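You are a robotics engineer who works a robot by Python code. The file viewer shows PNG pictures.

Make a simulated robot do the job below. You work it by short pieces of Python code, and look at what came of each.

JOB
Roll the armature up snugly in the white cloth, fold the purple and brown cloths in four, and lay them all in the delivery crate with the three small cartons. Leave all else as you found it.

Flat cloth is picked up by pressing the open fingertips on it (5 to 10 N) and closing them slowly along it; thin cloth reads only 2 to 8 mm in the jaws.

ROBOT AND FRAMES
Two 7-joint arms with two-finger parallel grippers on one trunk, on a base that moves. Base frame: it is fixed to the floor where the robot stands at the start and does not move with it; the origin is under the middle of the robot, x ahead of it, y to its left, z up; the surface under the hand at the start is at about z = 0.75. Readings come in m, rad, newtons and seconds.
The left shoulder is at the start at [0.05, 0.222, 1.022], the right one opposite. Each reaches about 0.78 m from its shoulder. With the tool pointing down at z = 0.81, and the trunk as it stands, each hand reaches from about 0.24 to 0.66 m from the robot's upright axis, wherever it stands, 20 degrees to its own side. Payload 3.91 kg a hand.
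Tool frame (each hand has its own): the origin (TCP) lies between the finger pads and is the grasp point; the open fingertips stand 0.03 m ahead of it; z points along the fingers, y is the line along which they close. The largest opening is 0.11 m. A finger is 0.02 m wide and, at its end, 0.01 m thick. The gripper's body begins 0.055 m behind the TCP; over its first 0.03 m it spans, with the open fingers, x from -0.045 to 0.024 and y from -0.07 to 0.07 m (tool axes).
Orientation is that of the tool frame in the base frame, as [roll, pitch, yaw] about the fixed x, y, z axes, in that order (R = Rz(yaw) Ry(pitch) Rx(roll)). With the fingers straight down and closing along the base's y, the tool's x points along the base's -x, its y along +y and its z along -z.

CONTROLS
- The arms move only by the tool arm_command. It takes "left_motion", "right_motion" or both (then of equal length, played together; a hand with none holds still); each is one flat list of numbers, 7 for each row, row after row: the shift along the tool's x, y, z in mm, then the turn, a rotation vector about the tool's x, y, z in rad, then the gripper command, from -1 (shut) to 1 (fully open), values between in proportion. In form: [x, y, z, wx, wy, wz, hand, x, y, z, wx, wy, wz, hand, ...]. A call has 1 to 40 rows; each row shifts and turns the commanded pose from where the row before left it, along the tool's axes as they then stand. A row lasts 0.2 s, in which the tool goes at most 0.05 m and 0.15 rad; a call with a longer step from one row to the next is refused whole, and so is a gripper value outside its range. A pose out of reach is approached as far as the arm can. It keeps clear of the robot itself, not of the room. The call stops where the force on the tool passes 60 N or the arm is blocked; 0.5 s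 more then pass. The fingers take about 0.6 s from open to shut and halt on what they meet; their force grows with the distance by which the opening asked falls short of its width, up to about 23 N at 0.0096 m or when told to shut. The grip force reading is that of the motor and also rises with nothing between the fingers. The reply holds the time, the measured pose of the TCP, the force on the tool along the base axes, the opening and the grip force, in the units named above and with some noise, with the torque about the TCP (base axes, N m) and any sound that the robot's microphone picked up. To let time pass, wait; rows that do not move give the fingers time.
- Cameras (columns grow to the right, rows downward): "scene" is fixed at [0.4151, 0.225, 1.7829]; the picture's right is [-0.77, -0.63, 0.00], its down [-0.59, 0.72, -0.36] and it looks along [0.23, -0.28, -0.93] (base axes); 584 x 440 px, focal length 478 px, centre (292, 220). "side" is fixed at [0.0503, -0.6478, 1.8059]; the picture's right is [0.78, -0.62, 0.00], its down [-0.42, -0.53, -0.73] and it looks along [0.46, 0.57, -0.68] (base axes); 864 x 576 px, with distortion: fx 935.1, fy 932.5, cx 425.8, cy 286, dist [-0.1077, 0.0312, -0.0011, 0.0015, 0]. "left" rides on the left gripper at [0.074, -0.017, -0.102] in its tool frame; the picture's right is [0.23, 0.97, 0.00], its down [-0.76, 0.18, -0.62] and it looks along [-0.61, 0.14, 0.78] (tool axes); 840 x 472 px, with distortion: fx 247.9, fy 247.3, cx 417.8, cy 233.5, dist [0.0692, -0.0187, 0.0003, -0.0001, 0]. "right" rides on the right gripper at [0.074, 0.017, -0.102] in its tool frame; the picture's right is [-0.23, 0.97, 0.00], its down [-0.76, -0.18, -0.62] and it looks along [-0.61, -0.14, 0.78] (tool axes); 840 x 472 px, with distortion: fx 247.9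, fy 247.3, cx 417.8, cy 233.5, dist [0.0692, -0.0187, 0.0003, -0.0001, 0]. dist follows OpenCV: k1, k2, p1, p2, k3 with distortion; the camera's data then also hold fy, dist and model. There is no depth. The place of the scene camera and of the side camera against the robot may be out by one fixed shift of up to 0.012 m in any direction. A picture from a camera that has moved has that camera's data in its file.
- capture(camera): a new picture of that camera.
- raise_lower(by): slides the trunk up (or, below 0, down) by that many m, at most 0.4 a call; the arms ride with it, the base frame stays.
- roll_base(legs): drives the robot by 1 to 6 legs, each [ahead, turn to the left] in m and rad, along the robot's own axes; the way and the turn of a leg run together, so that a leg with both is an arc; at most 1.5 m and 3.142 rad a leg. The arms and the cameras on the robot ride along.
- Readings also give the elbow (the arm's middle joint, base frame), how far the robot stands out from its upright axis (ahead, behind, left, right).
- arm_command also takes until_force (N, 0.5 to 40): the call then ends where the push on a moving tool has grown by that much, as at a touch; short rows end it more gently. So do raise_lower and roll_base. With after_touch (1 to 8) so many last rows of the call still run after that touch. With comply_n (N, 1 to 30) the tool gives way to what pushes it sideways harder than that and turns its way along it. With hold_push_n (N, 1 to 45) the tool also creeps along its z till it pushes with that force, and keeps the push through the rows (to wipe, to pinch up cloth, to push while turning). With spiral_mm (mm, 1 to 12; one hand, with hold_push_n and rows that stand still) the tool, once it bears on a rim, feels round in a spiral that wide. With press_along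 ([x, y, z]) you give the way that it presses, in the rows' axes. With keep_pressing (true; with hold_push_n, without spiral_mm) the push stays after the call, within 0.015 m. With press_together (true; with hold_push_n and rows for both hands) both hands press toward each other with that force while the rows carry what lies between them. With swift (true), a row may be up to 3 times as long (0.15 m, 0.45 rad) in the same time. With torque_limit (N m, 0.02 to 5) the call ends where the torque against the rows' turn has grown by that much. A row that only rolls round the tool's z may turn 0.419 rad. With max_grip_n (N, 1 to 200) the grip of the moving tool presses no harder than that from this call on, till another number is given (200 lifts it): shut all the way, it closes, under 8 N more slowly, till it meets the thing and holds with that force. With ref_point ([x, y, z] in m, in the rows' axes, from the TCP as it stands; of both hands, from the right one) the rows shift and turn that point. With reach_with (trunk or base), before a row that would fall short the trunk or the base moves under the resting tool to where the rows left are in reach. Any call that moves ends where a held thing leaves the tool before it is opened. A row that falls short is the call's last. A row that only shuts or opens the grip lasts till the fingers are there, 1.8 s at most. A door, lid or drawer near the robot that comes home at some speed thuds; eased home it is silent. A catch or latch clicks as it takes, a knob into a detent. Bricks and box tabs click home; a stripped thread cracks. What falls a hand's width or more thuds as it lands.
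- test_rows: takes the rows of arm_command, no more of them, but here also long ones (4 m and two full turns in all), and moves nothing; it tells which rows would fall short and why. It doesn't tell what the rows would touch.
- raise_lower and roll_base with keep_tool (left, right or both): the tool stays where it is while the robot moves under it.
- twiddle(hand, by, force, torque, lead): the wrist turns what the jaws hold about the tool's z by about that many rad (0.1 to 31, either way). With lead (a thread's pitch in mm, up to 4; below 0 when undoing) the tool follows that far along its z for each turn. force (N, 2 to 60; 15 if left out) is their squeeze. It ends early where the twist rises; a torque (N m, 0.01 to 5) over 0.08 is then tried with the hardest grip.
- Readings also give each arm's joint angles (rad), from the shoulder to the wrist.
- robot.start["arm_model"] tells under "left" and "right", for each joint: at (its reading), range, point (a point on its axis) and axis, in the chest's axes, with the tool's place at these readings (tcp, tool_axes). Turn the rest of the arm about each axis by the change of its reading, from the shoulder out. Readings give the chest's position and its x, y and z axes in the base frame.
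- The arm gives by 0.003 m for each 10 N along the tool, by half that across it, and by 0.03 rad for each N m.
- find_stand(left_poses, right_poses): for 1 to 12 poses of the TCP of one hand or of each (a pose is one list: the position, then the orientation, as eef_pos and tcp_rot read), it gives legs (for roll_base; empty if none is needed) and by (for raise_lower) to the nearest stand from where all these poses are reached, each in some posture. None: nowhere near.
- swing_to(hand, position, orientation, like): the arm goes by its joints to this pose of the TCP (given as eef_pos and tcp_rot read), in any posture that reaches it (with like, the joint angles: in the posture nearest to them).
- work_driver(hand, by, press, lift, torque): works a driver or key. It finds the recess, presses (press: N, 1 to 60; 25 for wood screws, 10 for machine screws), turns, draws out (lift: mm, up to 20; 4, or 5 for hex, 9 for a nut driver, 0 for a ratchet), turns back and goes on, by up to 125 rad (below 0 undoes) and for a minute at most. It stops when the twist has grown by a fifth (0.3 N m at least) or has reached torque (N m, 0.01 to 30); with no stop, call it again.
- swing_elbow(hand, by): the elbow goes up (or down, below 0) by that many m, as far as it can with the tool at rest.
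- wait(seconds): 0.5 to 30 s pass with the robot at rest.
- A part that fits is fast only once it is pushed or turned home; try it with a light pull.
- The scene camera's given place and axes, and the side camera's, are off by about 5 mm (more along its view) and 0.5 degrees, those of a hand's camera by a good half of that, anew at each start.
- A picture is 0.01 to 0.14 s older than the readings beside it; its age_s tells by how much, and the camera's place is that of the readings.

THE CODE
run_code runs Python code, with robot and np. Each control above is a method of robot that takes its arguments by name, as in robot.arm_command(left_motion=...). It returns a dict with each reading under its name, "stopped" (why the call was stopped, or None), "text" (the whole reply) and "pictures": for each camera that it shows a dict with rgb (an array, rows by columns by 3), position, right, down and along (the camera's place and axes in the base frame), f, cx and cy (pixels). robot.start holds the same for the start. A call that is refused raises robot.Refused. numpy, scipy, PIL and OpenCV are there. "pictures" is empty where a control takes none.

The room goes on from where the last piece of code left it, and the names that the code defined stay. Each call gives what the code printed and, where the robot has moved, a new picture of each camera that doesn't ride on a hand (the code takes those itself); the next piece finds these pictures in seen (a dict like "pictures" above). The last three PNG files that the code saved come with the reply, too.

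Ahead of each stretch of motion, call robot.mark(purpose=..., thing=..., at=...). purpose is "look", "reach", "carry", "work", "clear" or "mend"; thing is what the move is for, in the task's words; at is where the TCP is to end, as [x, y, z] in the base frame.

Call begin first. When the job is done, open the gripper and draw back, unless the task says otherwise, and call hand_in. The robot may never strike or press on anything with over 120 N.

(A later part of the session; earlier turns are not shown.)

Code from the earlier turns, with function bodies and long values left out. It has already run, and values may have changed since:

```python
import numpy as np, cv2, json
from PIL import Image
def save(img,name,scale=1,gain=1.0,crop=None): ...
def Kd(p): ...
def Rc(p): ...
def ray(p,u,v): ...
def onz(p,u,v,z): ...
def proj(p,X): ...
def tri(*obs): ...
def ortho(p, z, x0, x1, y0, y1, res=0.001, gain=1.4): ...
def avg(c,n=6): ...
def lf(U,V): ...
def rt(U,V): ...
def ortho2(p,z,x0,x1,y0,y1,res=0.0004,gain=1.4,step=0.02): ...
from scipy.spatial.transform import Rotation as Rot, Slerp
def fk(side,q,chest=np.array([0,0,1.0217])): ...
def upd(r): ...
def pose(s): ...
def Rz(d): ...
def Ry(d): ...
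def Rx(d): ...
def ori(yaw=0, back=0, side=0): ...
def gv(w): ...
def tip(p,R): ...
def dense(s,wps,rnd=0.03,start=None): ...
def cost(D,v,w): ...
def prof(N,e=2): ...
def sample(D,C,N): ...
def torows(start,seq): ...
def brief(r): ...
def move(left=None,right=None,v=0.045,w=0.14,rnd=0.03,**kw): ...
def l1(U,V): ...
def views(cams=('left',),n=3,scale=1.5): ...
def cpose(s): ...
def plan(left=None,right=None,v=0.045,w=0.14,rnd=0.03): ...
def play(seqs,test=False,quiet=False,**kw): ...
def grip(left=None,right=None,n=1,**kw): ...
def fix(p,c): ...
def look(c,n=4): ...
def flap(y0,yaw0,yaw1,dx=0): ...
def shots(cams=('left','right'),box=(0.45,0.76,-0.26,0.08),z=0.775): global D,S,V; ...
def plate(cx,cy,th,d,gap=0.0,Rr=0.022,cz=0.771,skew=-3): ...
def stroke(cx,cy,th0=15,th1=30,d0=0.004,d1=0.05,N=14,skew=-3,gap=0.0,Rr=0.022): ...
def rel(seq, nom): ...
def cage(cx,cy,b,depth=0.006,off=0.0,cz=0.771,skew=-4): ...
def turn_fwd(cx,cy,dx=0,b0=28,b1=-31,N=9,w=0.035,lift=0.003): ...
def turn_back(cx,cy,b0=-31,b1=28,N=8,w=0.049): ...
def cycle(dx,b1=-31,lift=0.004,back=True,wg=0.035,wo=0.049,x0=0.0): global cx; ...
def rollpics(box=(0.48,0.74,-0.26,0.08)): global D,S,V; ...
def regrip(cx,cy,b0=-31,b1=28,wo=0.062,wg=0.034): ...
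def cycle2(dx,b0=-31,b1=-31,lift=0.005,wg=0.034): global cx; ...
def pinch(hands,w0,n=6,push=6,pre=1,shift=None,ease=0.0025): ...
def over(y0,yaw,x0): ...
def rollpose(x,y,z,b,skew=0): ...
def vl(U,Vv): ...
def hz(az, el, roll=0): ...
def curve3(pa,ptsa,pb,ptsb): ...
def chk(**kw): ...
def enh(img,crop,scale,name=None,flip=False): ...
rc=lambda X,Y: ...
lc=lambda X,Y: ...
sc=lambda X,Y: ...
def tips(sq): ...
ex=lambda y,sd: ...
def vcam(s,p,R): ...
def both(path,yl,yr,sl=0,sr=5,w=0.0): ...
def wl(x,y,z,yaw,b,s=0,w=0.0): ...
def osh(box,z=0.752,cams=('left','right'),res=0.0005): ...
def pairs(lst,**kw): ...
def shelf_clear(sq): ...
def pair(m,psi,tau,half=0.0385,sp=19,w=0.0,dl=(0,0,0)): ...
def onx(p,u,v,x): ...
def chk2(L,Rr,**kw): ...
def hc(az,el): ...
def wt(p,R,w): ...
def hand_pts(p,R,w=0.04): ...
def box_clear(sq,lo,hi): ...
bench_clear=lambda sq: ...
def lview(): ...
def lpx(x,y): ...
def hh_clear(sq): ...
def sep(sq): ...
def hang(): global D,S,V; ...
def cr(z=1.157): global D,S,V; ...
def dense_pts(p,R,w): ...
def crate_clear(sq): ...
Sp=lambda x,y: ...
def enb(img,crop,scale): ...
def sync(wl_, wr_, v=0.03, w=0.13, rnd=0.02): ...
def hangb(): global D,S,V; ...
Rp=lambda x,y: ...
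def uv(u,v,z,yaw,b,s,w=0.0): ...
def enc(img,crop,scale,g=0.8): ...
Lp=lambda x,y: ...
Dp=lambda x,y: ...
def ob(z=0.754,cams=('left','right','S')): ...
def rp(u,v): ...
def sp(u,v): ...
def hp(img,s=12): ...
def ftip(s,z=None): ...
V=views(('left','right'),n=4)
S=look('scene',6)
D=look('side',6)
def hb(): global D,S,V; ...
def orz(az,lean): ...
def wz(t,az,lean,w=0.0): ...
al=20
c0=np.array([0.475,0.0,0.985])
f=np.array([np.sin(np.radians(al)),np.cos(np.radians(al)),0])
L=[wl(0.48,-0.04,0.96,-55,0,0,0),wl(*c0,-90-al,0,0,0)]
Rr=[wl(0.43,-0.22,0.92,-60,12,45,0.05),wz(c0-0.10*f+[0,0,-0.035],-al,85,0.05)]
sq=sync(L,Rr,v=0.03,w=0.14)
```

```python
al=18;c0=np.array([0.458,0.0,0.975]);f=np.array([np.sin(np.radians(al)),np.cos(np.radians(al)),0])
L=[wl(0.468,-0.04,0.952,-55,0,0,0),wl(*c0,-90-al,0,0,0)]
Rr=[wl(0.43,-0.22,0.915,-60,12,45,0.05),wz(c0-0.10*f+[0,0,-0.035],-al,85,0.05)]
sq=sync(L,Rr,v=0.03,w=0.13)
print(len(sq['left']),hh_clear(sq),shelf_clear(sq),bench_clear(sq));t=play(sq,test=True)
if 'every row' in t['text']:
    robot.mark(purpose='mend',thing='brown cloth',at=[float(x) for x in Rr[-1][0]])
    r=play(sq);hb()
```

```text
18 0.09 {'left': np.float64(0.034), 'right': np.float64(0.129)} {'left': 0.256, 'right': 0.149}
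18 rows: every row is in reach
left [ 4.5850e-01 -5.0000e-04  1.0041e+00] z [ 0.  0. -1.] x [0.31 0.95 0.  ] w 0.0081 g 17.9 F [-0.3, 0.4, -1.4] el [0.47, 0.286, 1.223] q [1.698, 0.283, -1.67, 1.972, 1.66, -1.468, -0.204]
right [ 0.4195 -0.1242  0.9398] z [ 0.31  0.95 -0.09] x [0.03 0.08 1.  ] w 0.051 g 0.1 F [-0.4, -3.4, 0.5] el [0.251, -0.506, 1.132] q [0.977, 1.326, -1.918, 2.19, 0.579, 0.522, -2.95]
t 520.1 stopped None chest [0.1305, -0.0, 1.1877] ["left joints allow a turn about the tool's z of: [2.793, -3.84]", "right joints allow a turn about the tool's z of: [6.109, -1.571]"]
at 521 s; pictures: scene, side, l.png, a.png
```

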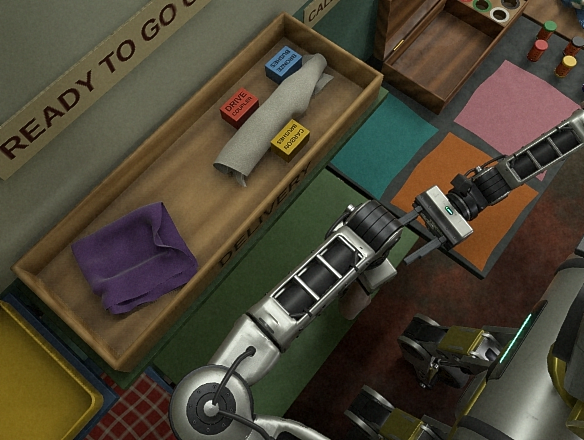

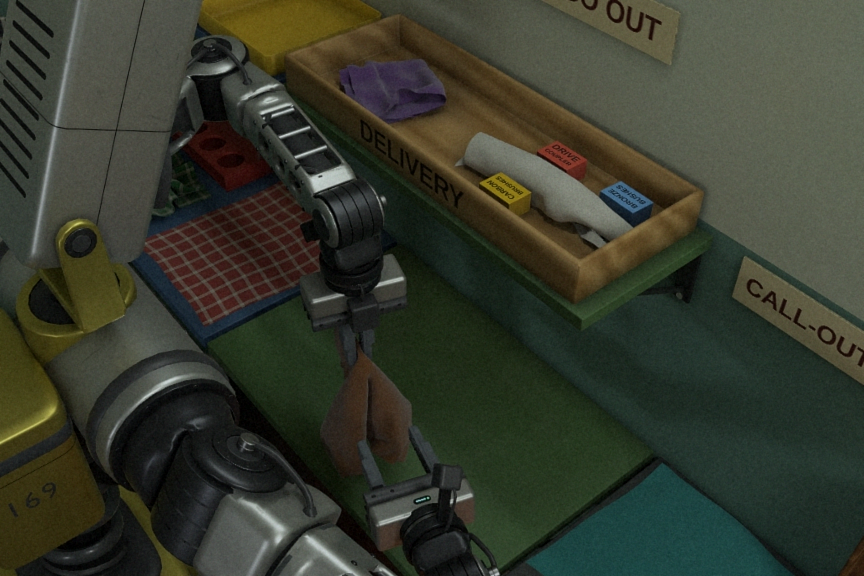

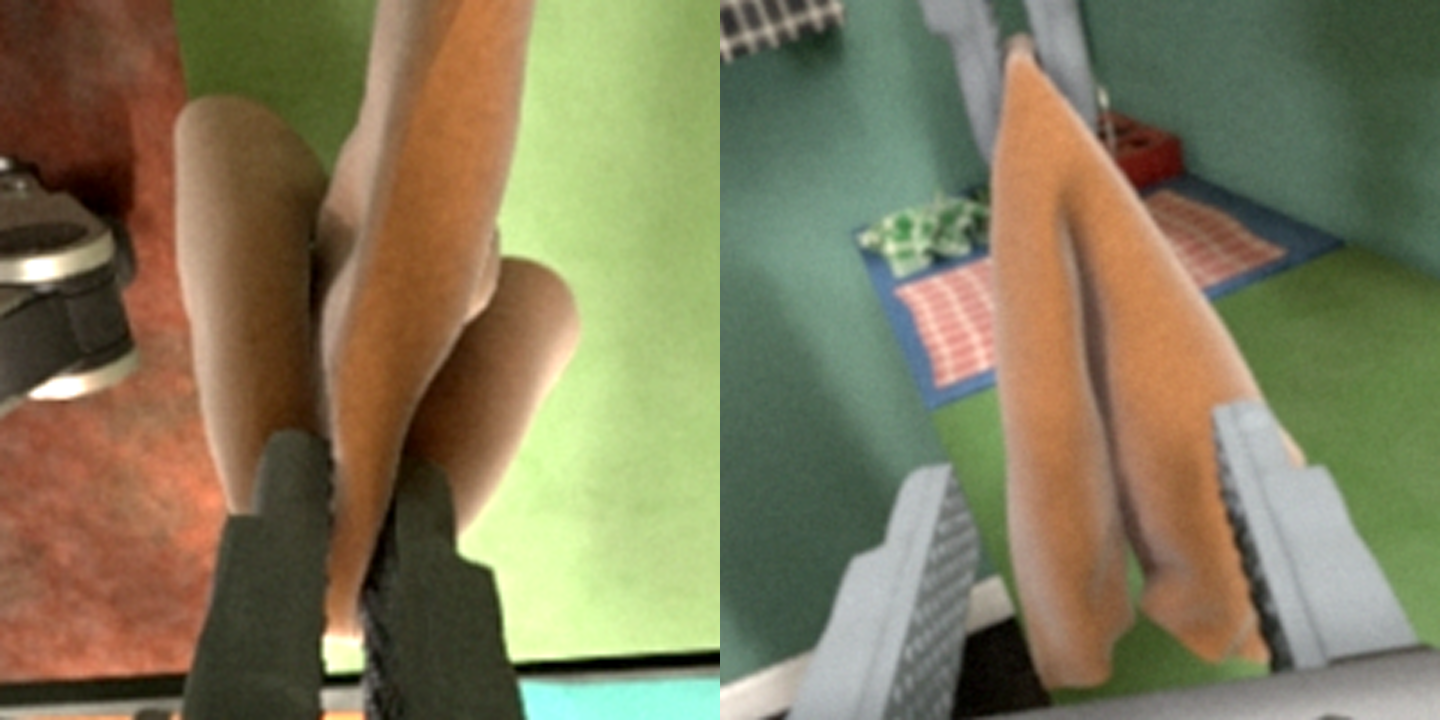

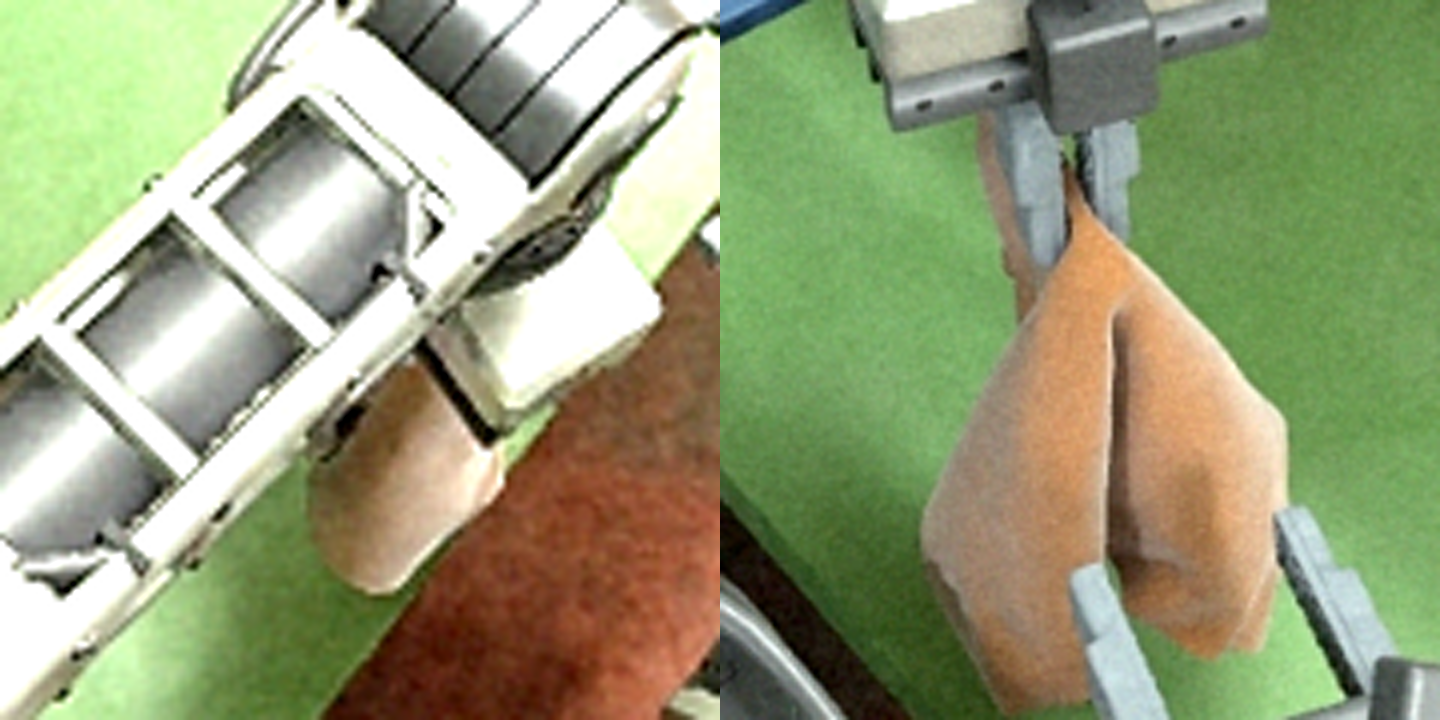

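```python
V=views(('left','right'),n=5);D=look('side',8)
p,R=pose('left');c=p+0.03*R[:,2]
u,v=proj(V['right'],c)[0];print(u,v);u2,v2=proj(D,c)[0];print(u2,v2)
A=(int(u)-45,int(v)-40,int(u)+55,int(v)+80);B=(int(u2)-45,int(v2)-35,int(u2)+55,int(v2)+85)
a=enb(V['right']['rgb'],A,7);b=enb(D['rgb'],B,7)
for im,P,C in((a,V['right'],A),(b,D,B)):
    for q in ftip('left'):
        pts=(proj(P,q)-C[:2]+0.5)*7
        cv2.polylines(im,[pts.astype(np.int32)],True,(0,0,255),1)
Image.fromarray(np.hstack([a,b])).save('a.png');print(A,B)
```

```text
402.5269273273407 82.21055138506125
357.74986408370677 356.8345447259734
(357, 42, 457, 162) (312, 321, 412, 441)
at 521 s; pictures: a.png
```

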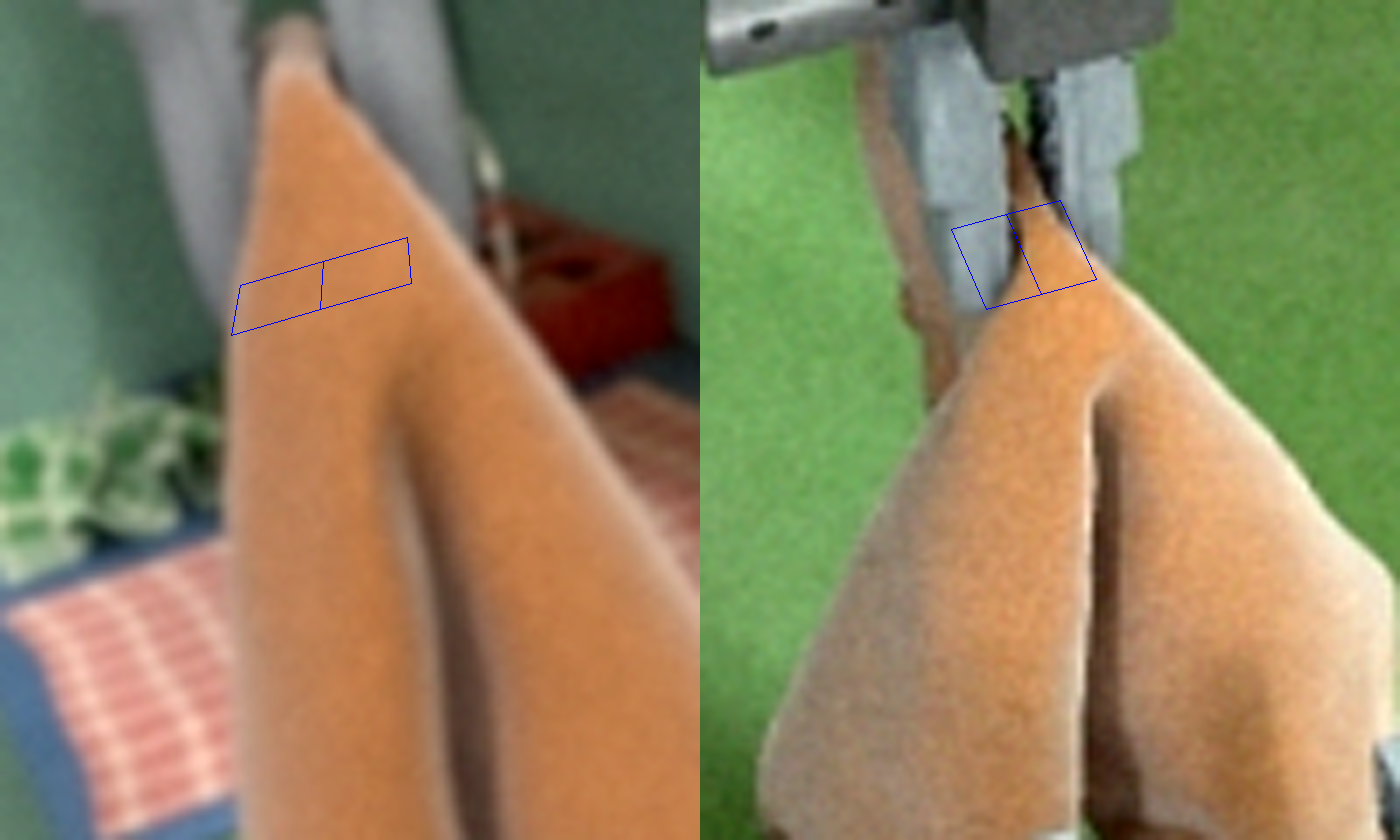

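```python
Rv=V['right']
def ra(u,v):return (A[0]+(u+.5)/7-.5,A[1]+(v+.5)/7-.5)
def da(u,v):return (B[0]+(u-700+.5)/7-.5,B[1]+(v+.5)/7-.5)
p,R=pose('left');c=p+0.03*R[:,2]
for n,a,b in[('centre',(405,375),(1105,375)),('slit top',(405,430),(1105,410)),('ridge top',(297,40),(1022,150))]:
    X,e=tri((Rv,*ra(*a)),(D,*da(*b)));print(n,X,e,np.round(R.T@(X-c),4))
print(c,R.round(2),Rv['position'])
# look from the left camera too
print(proj(V['left'],X))
save(V['left']['rgb'][60:330,300:560],'l.png',3.5,1.4)
```

```text
centre [ 0.4565 -0.0288  0.97  ] [0.0014, 0.0014] [-0.0276  0.0068  0.004 ]
slit top [ 0.454  -0.0324  0.9662] [0.0017, 0.0017] [-0.0318  0.0055  0.0078]
ridge top [0.4628 0.0036 0.9943] [0.0003, 0.0003] [ 0.0052  0.0028 -0.0202]
[ 4.58535380e-01 -4.48382589e-04  9.74100065e-01] [[ 0.31  0.95  0.  ]
 [ 0.95 -0.31  0.  ]
 [ 0.    0.   -1.  ]] [ 0.4061 -0.2193  1.022 ]
[[425.56568564 206.20225402]]
at 521 s; pictures: l.png
```

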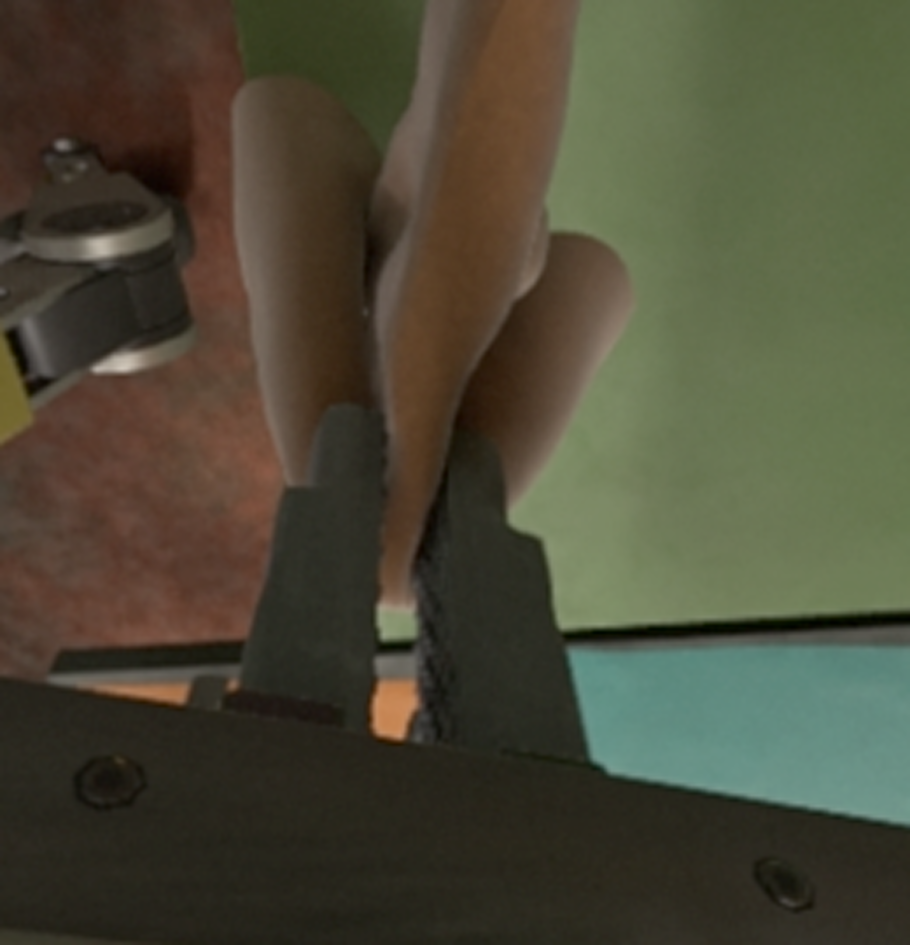

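```python
pL,RL=pose('left');cL=pL+0.03*RL[:,2]
al=12;P=cL+RL@np.array([-0.018,0.004,0.008]);Rg=orz(-al,97)
appr=[wz(P-0.05*Rg[:,2],-al,95,0.06),wz(P,-al,97,0.06)]
H=cL+RL@np.array([-0.008,0.002,-0.016])
def rot_about(P,Rg,ang,pull=0.0,w=0.0):
    Q=Rot.from_rotvec(np.radians(ang)*Rg[:,1]).as_matrix()
    R2=Q@Rg;t=H+Q@(P-H)-pull*RL[:,0]
    return (tip(tuple(t),R2),R2,w)
for a in(-40,40):print(a,rot_about(P,Rg,a)[1][:,2].round(2))
sq=plan(right=appr,v=0.02);print(P,hh_clear(sq));play(sq,test=True)
for a in(-30,-36,-42):
    w_=rot_about(P,Rg,a);print(a,np.round(RL.T@(w_[0]+0.03*w_[1][:,2]-cL),4),hh_clear({'right':[w_]}),chk(right=appr+[w_]))
```

```text
-40 [ 0.17  0.82 -0.54]
40 [0.14 0.67 0.73]
[ 0.45681176 -0.01879205  0.96606645] 0.093
7 rows: every row is in reach
-30 [-0.0286  0.0051 -0.0003] 0.052 8 rows: every row is in reach
-36 [-0.0301  0.0053 -0.0026] 0.043 9 rows: every row is in reach
-42 [-0.0314  0.0054 -0.005 ] 0.034 10 rows: every row is in reach
at 521 s; pictures: scene, side
```

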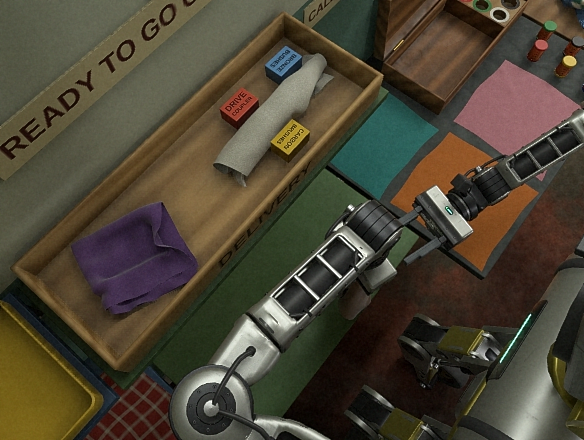

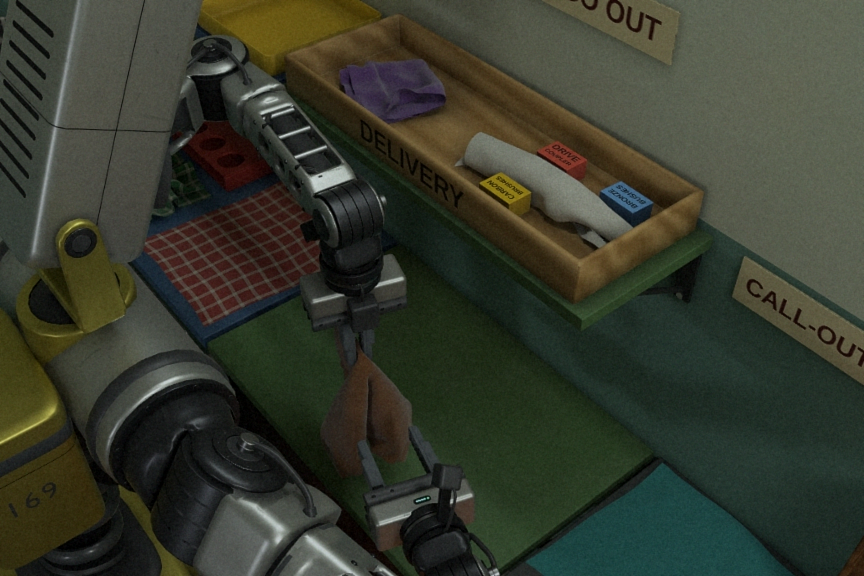

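```python
robot.mark(purpose='reach',thing='brown cloth',at=[float(x) for x in appr[-1][0]])
r=play(sq)
def ho():
    global V,D
    V=views(('left','right'),n=4);D=look('side',8)
    p,R=pose('left');c=p+0.03*R[:,2];u2,v2=proj(D,c)[0]
    a=enb(V['right']['rgb'],(330,50,530,290),3.5);b=enb(D['rgb'],(int(u2)-60,int(v2)-40,int(u2)+80,int(v2)+128),5)
    Image.fromarray(np.hstack([a,b])).save('a.png')
    save(V['left']['rgb'][20:300,290:560],'l.png',3,1.4)
ho()
```

```text
left [ 4.5850e-01 -6.0000e-04  1.0041e+00] z [-0.  0. -1.] x [0.31 0.95 0.  ] w 0.0081 g 17.6 F [-0.6, 0.3, -1.8] el [0.47, 0.286, 1.223] q [1.698, 0.281, -1.67, 1.972, 1.66, -1.468, -0.202]
right [ 0.4517 -0.0485  0.9594] z [0.21 0.97 0.12] x [-0.02 -0.12  0.99] w 0.0592 g 0.1 F [0.4, -2.4, -3.8] el [0.295, -0.466, 1.0599] q [0.726, 1.025, -1.55, 2.033, 0.447, 0.553, -2.787]
t 522.4 stopped None chest [0.1304, -0.0, 1.1878] ["right joints allow a turn about the tool's z of: [6.283, -1.571]"]
at 523 s; pictures: scene, side, a.png, l.png
```

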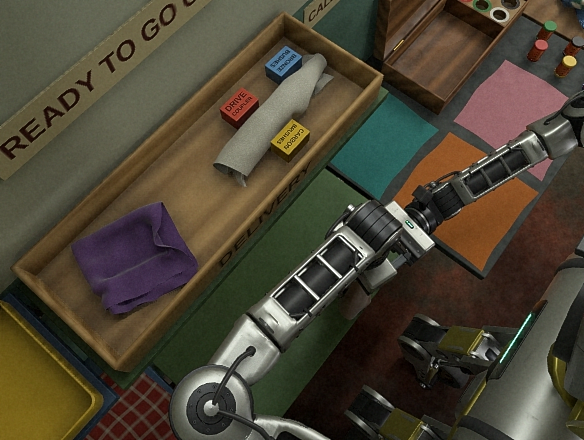

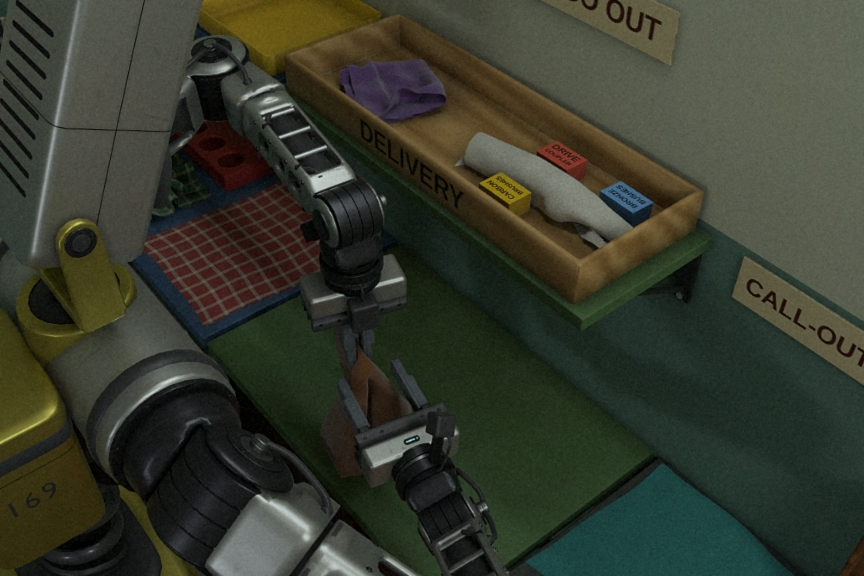

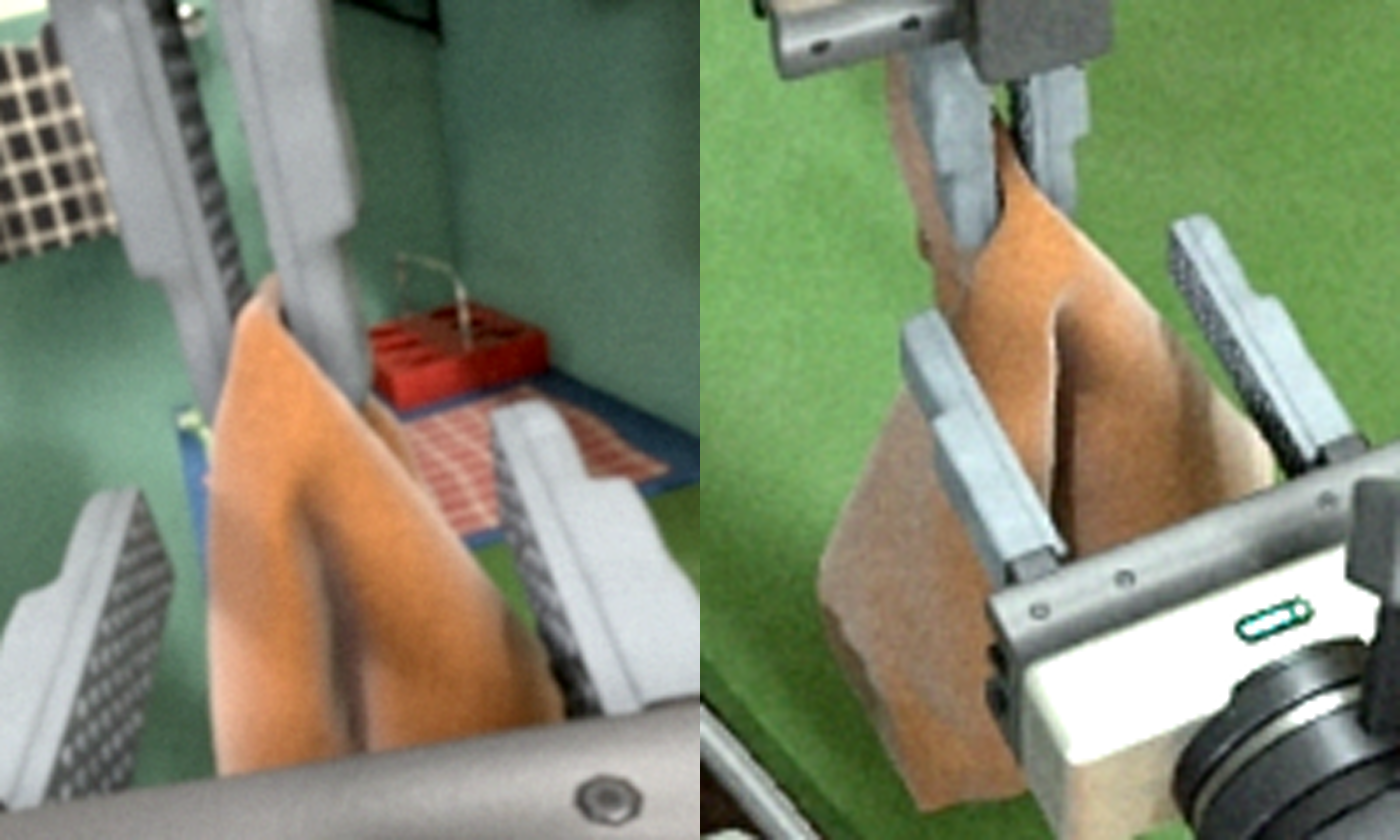

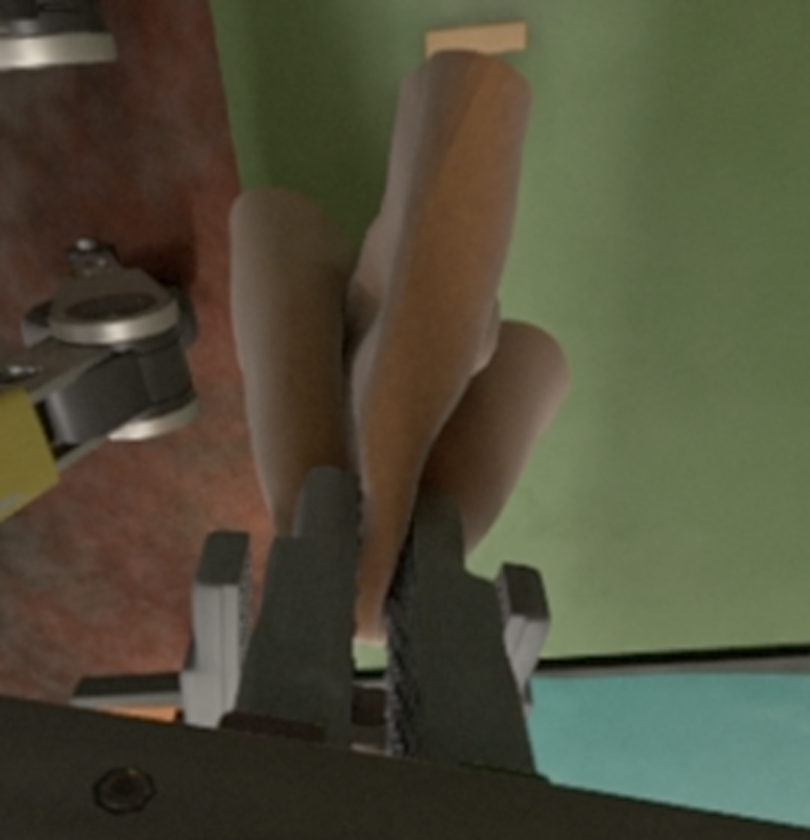

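```python
X,e=tri((Rv,414.4,95.1),(V['right'],417.6,188.2));p,R=pose('right');print(X,e,np.round(R.T@(X-p-0.03*R[:,2]),4))
P2=P+0.0052*Rg[:,2]+[0,0,0.0028]
sq={'right':[wz(P+(P2-P)*min(1,(i+1)/2),-al,97,w) for i,w in enumerate([0.052,0.042,0.032,0.022,0.012,0.004,0,0])]}
r=play(sq);ho()
```

```text
[ 0.4579 -0.0287  0.9705] [0.0001, 0.0001] [ 0.0085  0.0019 -0.0081]
left [ 4.587e-01 -7.000e-04  1.004e+00] z [ 0.  0. -1.] x [0.31 0.95 0.  ] w 0.0081 g 17.3 F [0.8, -0.3, -2.2] el [0.47, 0.286, 1.223] q [1.698, 0.281, -1.67, 1.97, 1.658, -1.468, -0.202]
right [ 0.4526 -0.0434  0.9631] z [0.21 0.97 0.12] x [-0.02 -0.12  0.99] w 0.0035 g 23.3 F [-2.0, 0.3, -2.0] el [0.293, -0.464, 1.054] q [0.689, 1.012, -1.496, 2.044, 0.405, 0.522, -2.747]
t 540.5 stopped None chest [0.1304, -0.0, 1.1877] ["right joints allow a turn about the tool's z of: [6.283, -1.571]"]
at 542 s; pictures: scene, side, a.png, l.png
```

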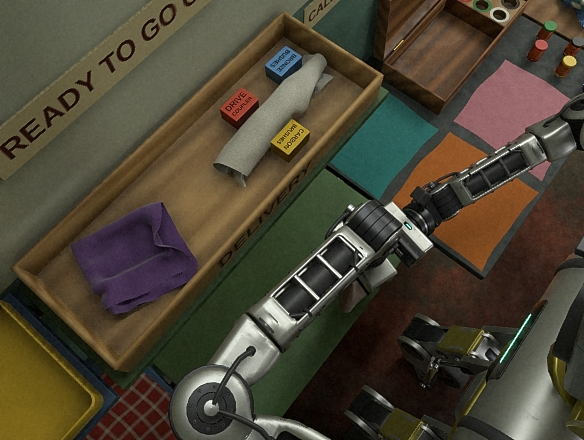

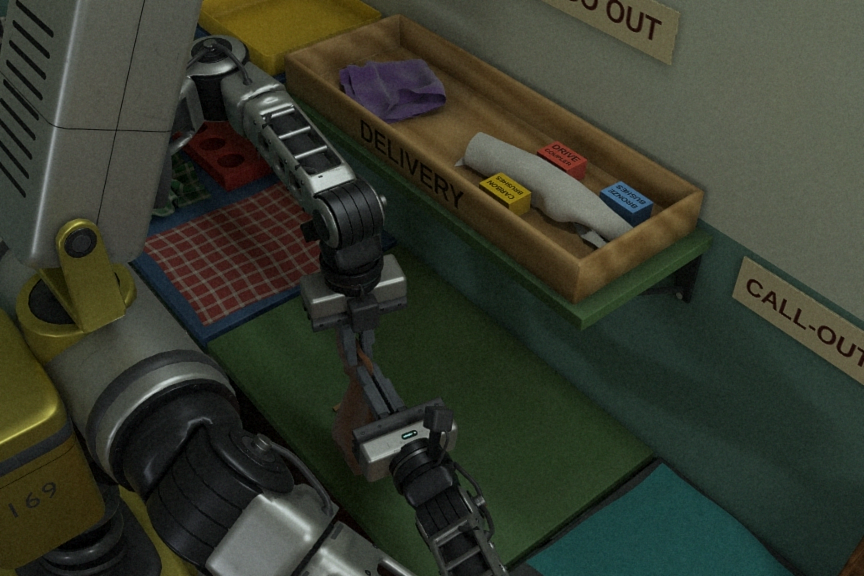

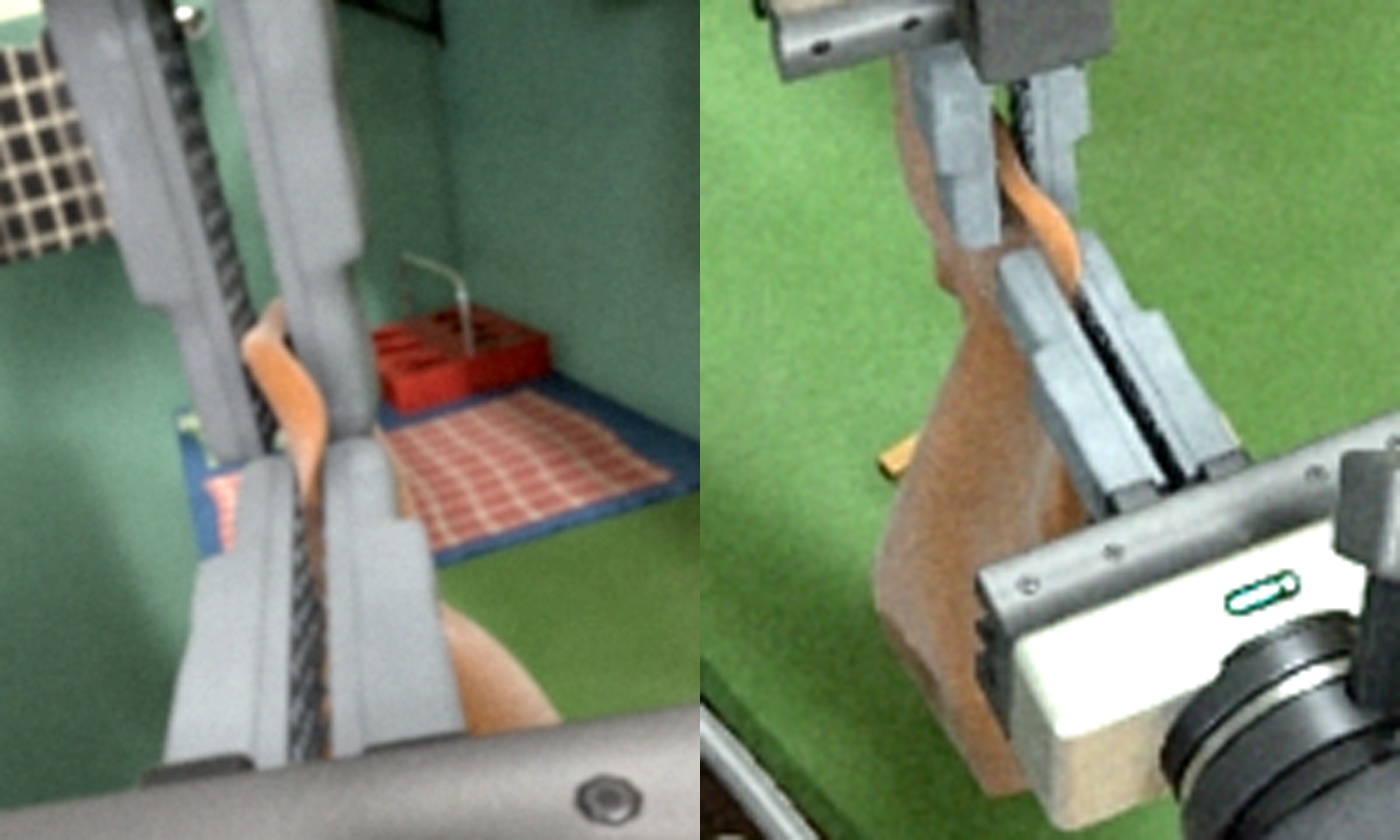

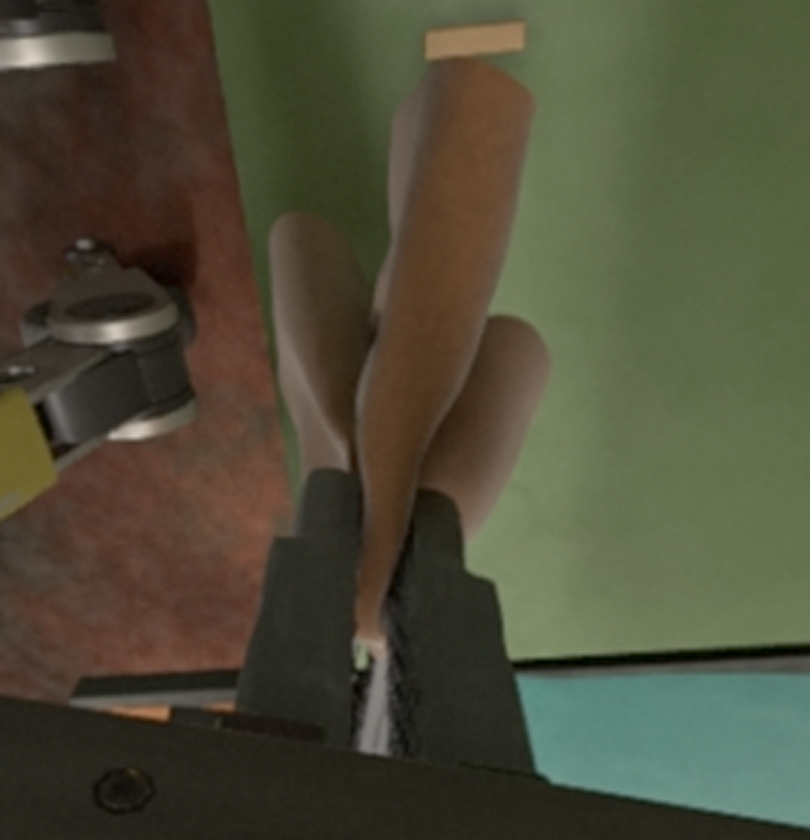

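```python
Rg=orz(-al,97)
wps=[rot_about(P2,Rg,a,pull=0.003*abs(a)/42) for a in(-14,-28,-42)]
sq=plan(right=wps,v=0.012,w=0.10,rnd=0.002)
print(len(sq['right']),hh_clear(sq),np.round(RL.T@(wps[-1][0]+0.03*wps[-1][1][:,2]-cL),4));t=play(sq,test=True)
if 'every row' in t['text']:
    robot.mark(purpose='work',thing='brown cloth',at=[float(x) for x in wps[-1][0]])
    r=play(sq);ho()
```

```text
10 0.031 [-0.0283  0.0048 -0.004 ]
10 rows: every row is in reach
left [ 4.5850e-01 -6.0000e-04  1.0042e+00] z [-0.  0. -1.] x [0.31 0.95 0.  ] w 0.0081 g 18.1 F [0.2, -0.9, -1.7] el [0.47, 0.286, 1.223] q [1.696, 0.281, -1.672, 1.972, 1.658, -1.466, -0.202]
right [ 0.4506 -0.0543  0.9923] z [ 0.17  0.8  -0.58] x [0.13 0.56 0.82] w 0.0035 g 23.1 F [-1.6, 0.1, -4.5] el [0.369, -0.442, 1.261] q [2.016, 0.871, -2.464, 2.382, 0.33, -0.075, -2.049]
t 544.3 stopped None chest [0.1304, -0.0, 1.1886] ["right joints allow a turn about the tool's z of: [6.283, -2.094]"]
at 545 s; pictures: scene, side, a.png, l.png
```

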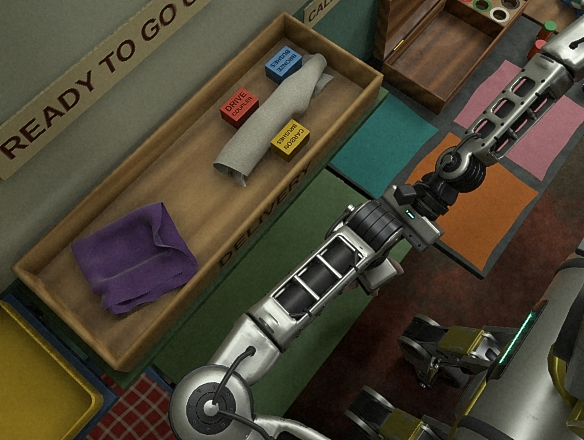

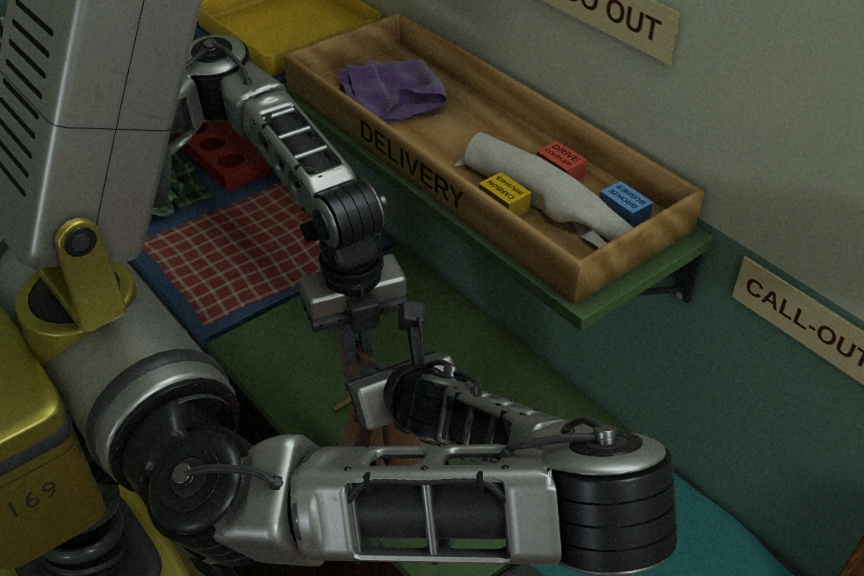

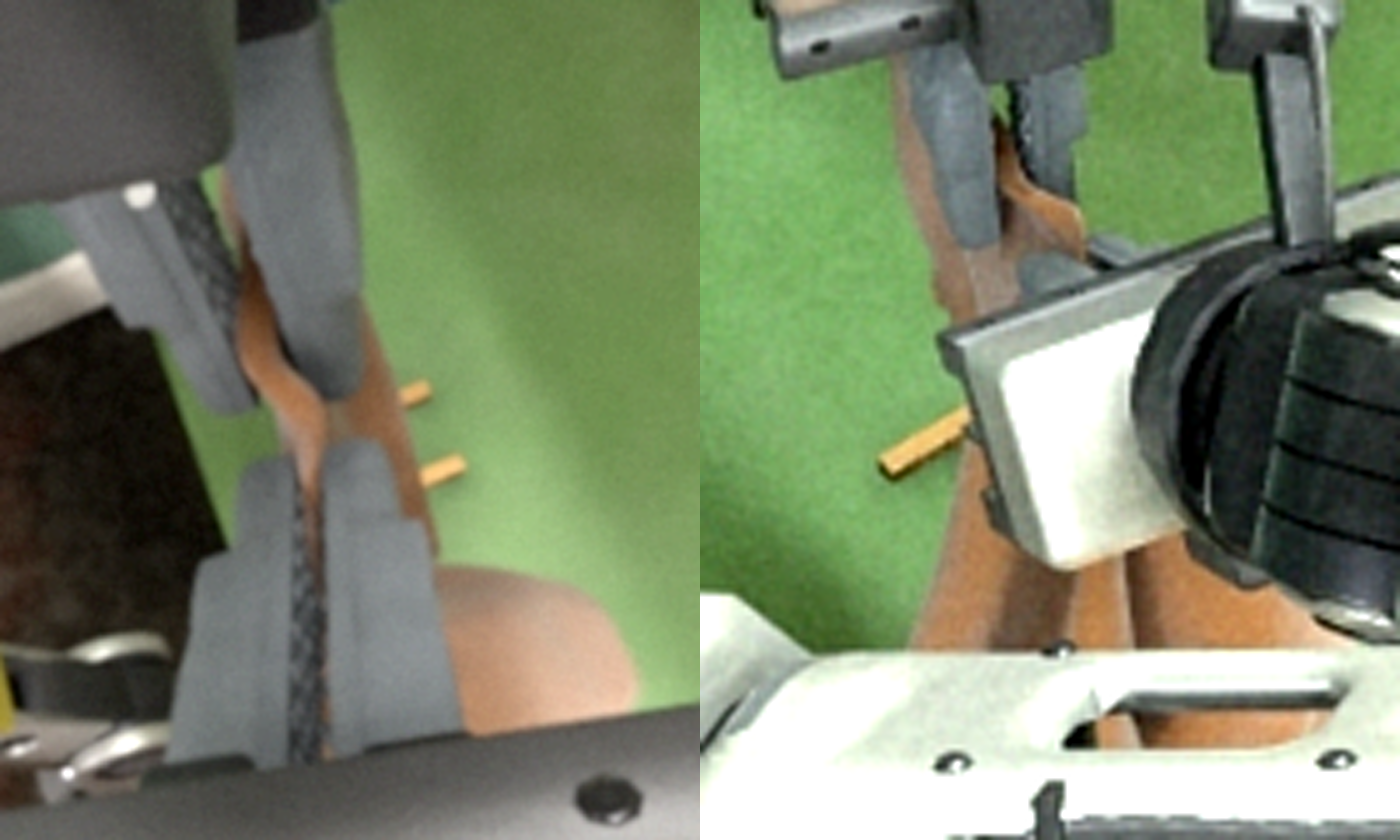

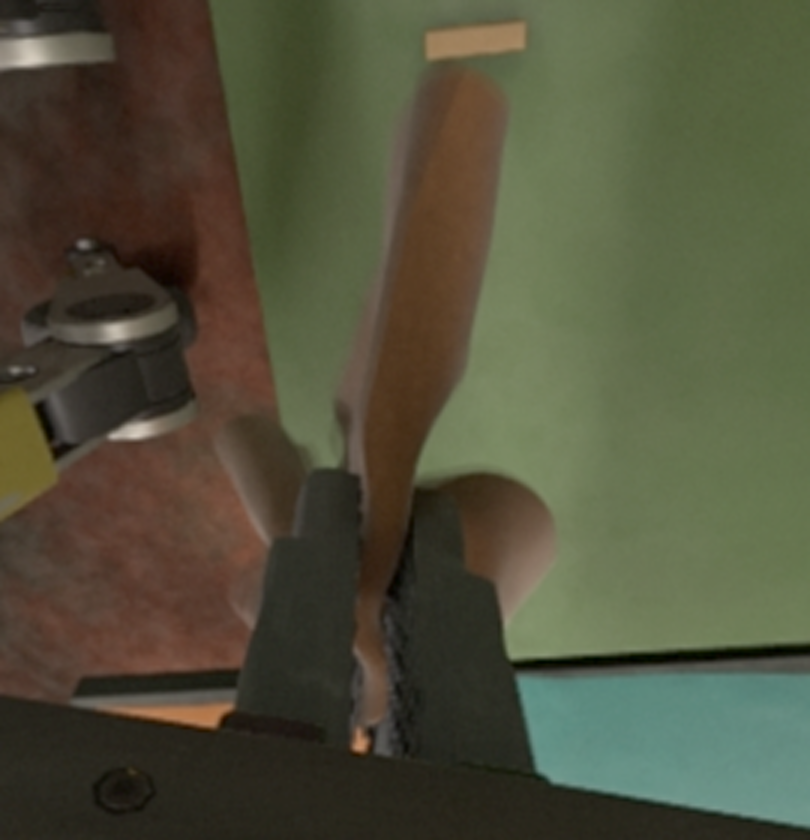

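```python
L=[wl(0.462,0.012,1.0,-108,0,-4,0.035),wl(0.455,0.09,1.02,-102,2,-12,0.04),wl(0.44,0.19,1.02,-95,4,-22,0.04)]
Rr=[wz([0.453,-0.034,0.978],-12,53,0.0),wz([0.455,-0.035,0.995],0,35,0.0),wl(0.46,-0.025,1.02,-72,6,14,0.0)]
q0={'left':[wl(*cL,-108,0,0,0.02),wl(*cL,-108,0,0,0.035)]}
sq=sync(L,Rr,v=0.025,w=0.10)
print(len(sq['left']),hh_clear(sq),shelf_clear(sq));t=play(sq,test=True)
```

```text
12 0.043 {'left': np.float64(0.038), 'right': np.float64(0.043)}
12 rows: right hand would fall short: row 4, 5, 6, 7, 9 (row 4: joint 3 at its end (1 is at the shoulder); short by 0.007 m and 0.105 rad; the last pose is in reach with the trunk moved by -0.25 m; with reach_with the robot looks for a place from which the rows are in reach)
at 546 s; pictures: scene, side
```

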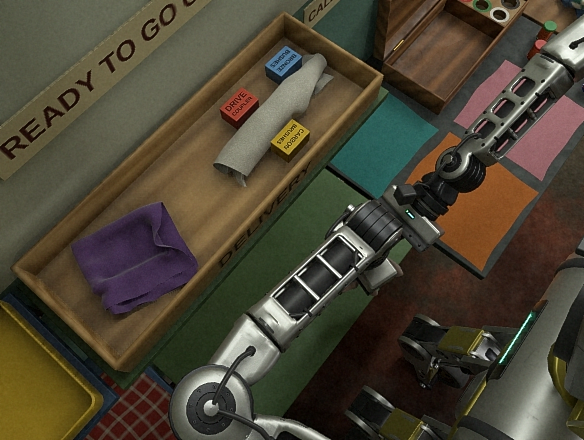

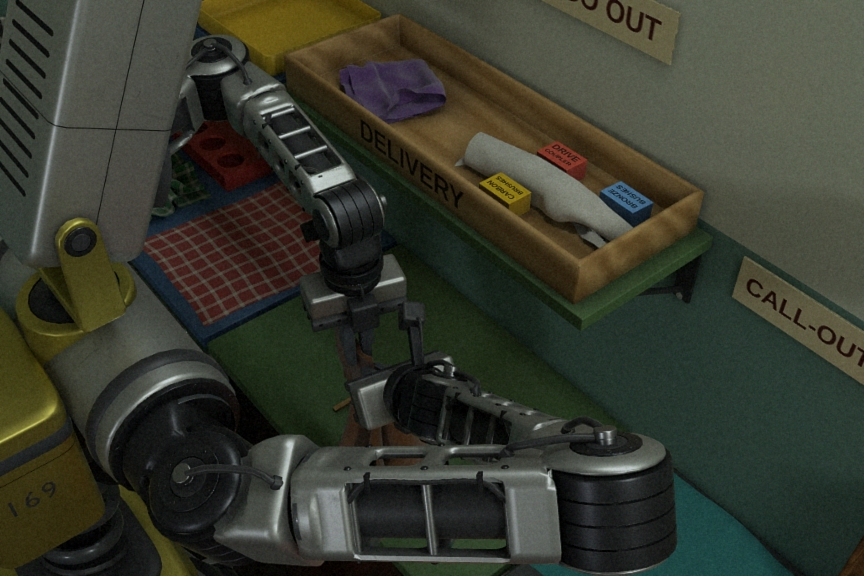

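```python
am=robot.start['arm_model']['right']
print({k:(v if k!='joints' else None) for k,v in am.items()} if isinstance(am,dict) else am)
import io,contextlib
def tst(sq):
    b=io.StringIO()
    with contextlib.redirect_stdout(b): t=play(sq,test=True)
    return b.getvalue().strip()[:260]
cands={
'a':[wz([0.453,-0.034,0.978],-12,53,0.0),wl(0.47,-0.04,0.99,-95,22,35),wl(0.48,-0.03,1.02,-72,20,14)],
'b':[wz([0.453,-0.034,0.978],-12,53,0.0),wl(0.46,-0.04,0.97,-90,-5,35),wl(0.46,-0.03,0.97,-72,0,14)],
'c':[wz([0.453,-0.034,0.978],-12,53,0.0),wl(0.47,-0.04,0.97,-95,15,35),wl(0.48,-0.04,0.97,-72,12,14)],
'd':[wz([0.453,-0.034,0.978],-12,53,0.0),wl(0.48,-0.02,1.0,-95,28,40),wl(0.50,0.0,1.05,-72,28,20)],
'e':[wz([0.453,-0.034,0.978],-12,53,0.0),wl(0.46,-0.02,0.99,-95,8,42),wl(0.46,0.0,1.02,-72,10,28)],
}
for k,Rr in cands.items():
    sq=sync(L,Rr,v=0.025,w=0.10);print(k,hh_clear(sq),shelf_clear(sq),tst(sq))
```

```text
{'at': [1.39923, 0.78662, -1.04231, 1.92178, -1.54671, 1.99352, -2.03348], 'range': [[-1.15192, 2.96706], [-0.40143, 2.56563], [-2.56563, 2.56563], [0.03491, 2.51327], [-2.86234, 2.86234], [-2.00713, 2.00713], [-3.00197, 3.00197]], 'point': [[0.05, -0.1578, 0.0], [0.05, -0.2222, 0.0], [0.1121, -0.2855, -0.0108], [0.2709, -0.4207, -0.028], [0.3262, -0.3546, 0.0102], [0.406, -0.1948, 0.0905], [0.4059, -0.1948, 0.0355]], 'axis': [[0.0, -1.0, 0.0], [-0.1707, 0.0, -0.9853], [0.6958, -0.708, -0.1205], [-0.2044, -0.3561, 0.9118], [0.4073, 0.8161, 0.41], [-0.8948, 0.4465, 0.0001], [-0.0002, -0.0001, -1.0]], 'slides': [False, False, False, False, False, False, False], 'tcp': [0.4059, -0.1948, -0.0995], 'tool_axes': [[-1.0, 0.0002, 0.0002], [0.0002, 1.0, -0.0001], [-0.0002, -0.0001, -1.0]]}
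a 0.042 {'left': np.float64(0.038), 'right': np.float64(0.047)} 14 rows: every row is in reach
b 0.043 {'left': np.float64(0.038), 'right': np.float64(0.038)} 12 rows: right hand would fall short: row 4, 5, 6 (row 4: joint 3 at its end (1 is at the shoulder); short by 0.005 m and 0.105 rad; the last pose is in reach with the trunk moved by -0.3 m; with reach_with the robot looks for a place from which the rows are i
c 0.042 {'left': np.float64(0.038), 'right': np.float64(0.045)} 13 rows: right hand would fall short: row 12 (row 12: joint 3, 7 at its end (1 is at the shoulder); short by 0.003 m and 0.07 rad; the last pose is in reach with the trunk moved by 0.05 m; with reach_with the robot looks for a place from which the rows are in 
d 0.042 {'left': np.float64(0.038), 'right': np.float64(0.043)} 14 rows: right hand would fall short: row 6 (row 6: joint 4 at its end (1 is at the shoulder); short by 0.004 m and 0.035 rad; the last pose is in reach with the trunk moved by -0.2 m; with reach_with the robot looks for a place from which the rows are in reac
e 0.042 {'left': np.float64(0.038), 'right': np.float64(0.055)} 12 rows: right hand would fall short: row 9, 10, 11 (row 9: joint 7 at its end (1 is at the shoulder); short by 0.006 m and 0.07 rad; the last pose is in reach with the trunk moved by -0.25 m; with reach_with the robot looks for a place from which the rows are
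at 546 s; pictures: scene, side
```

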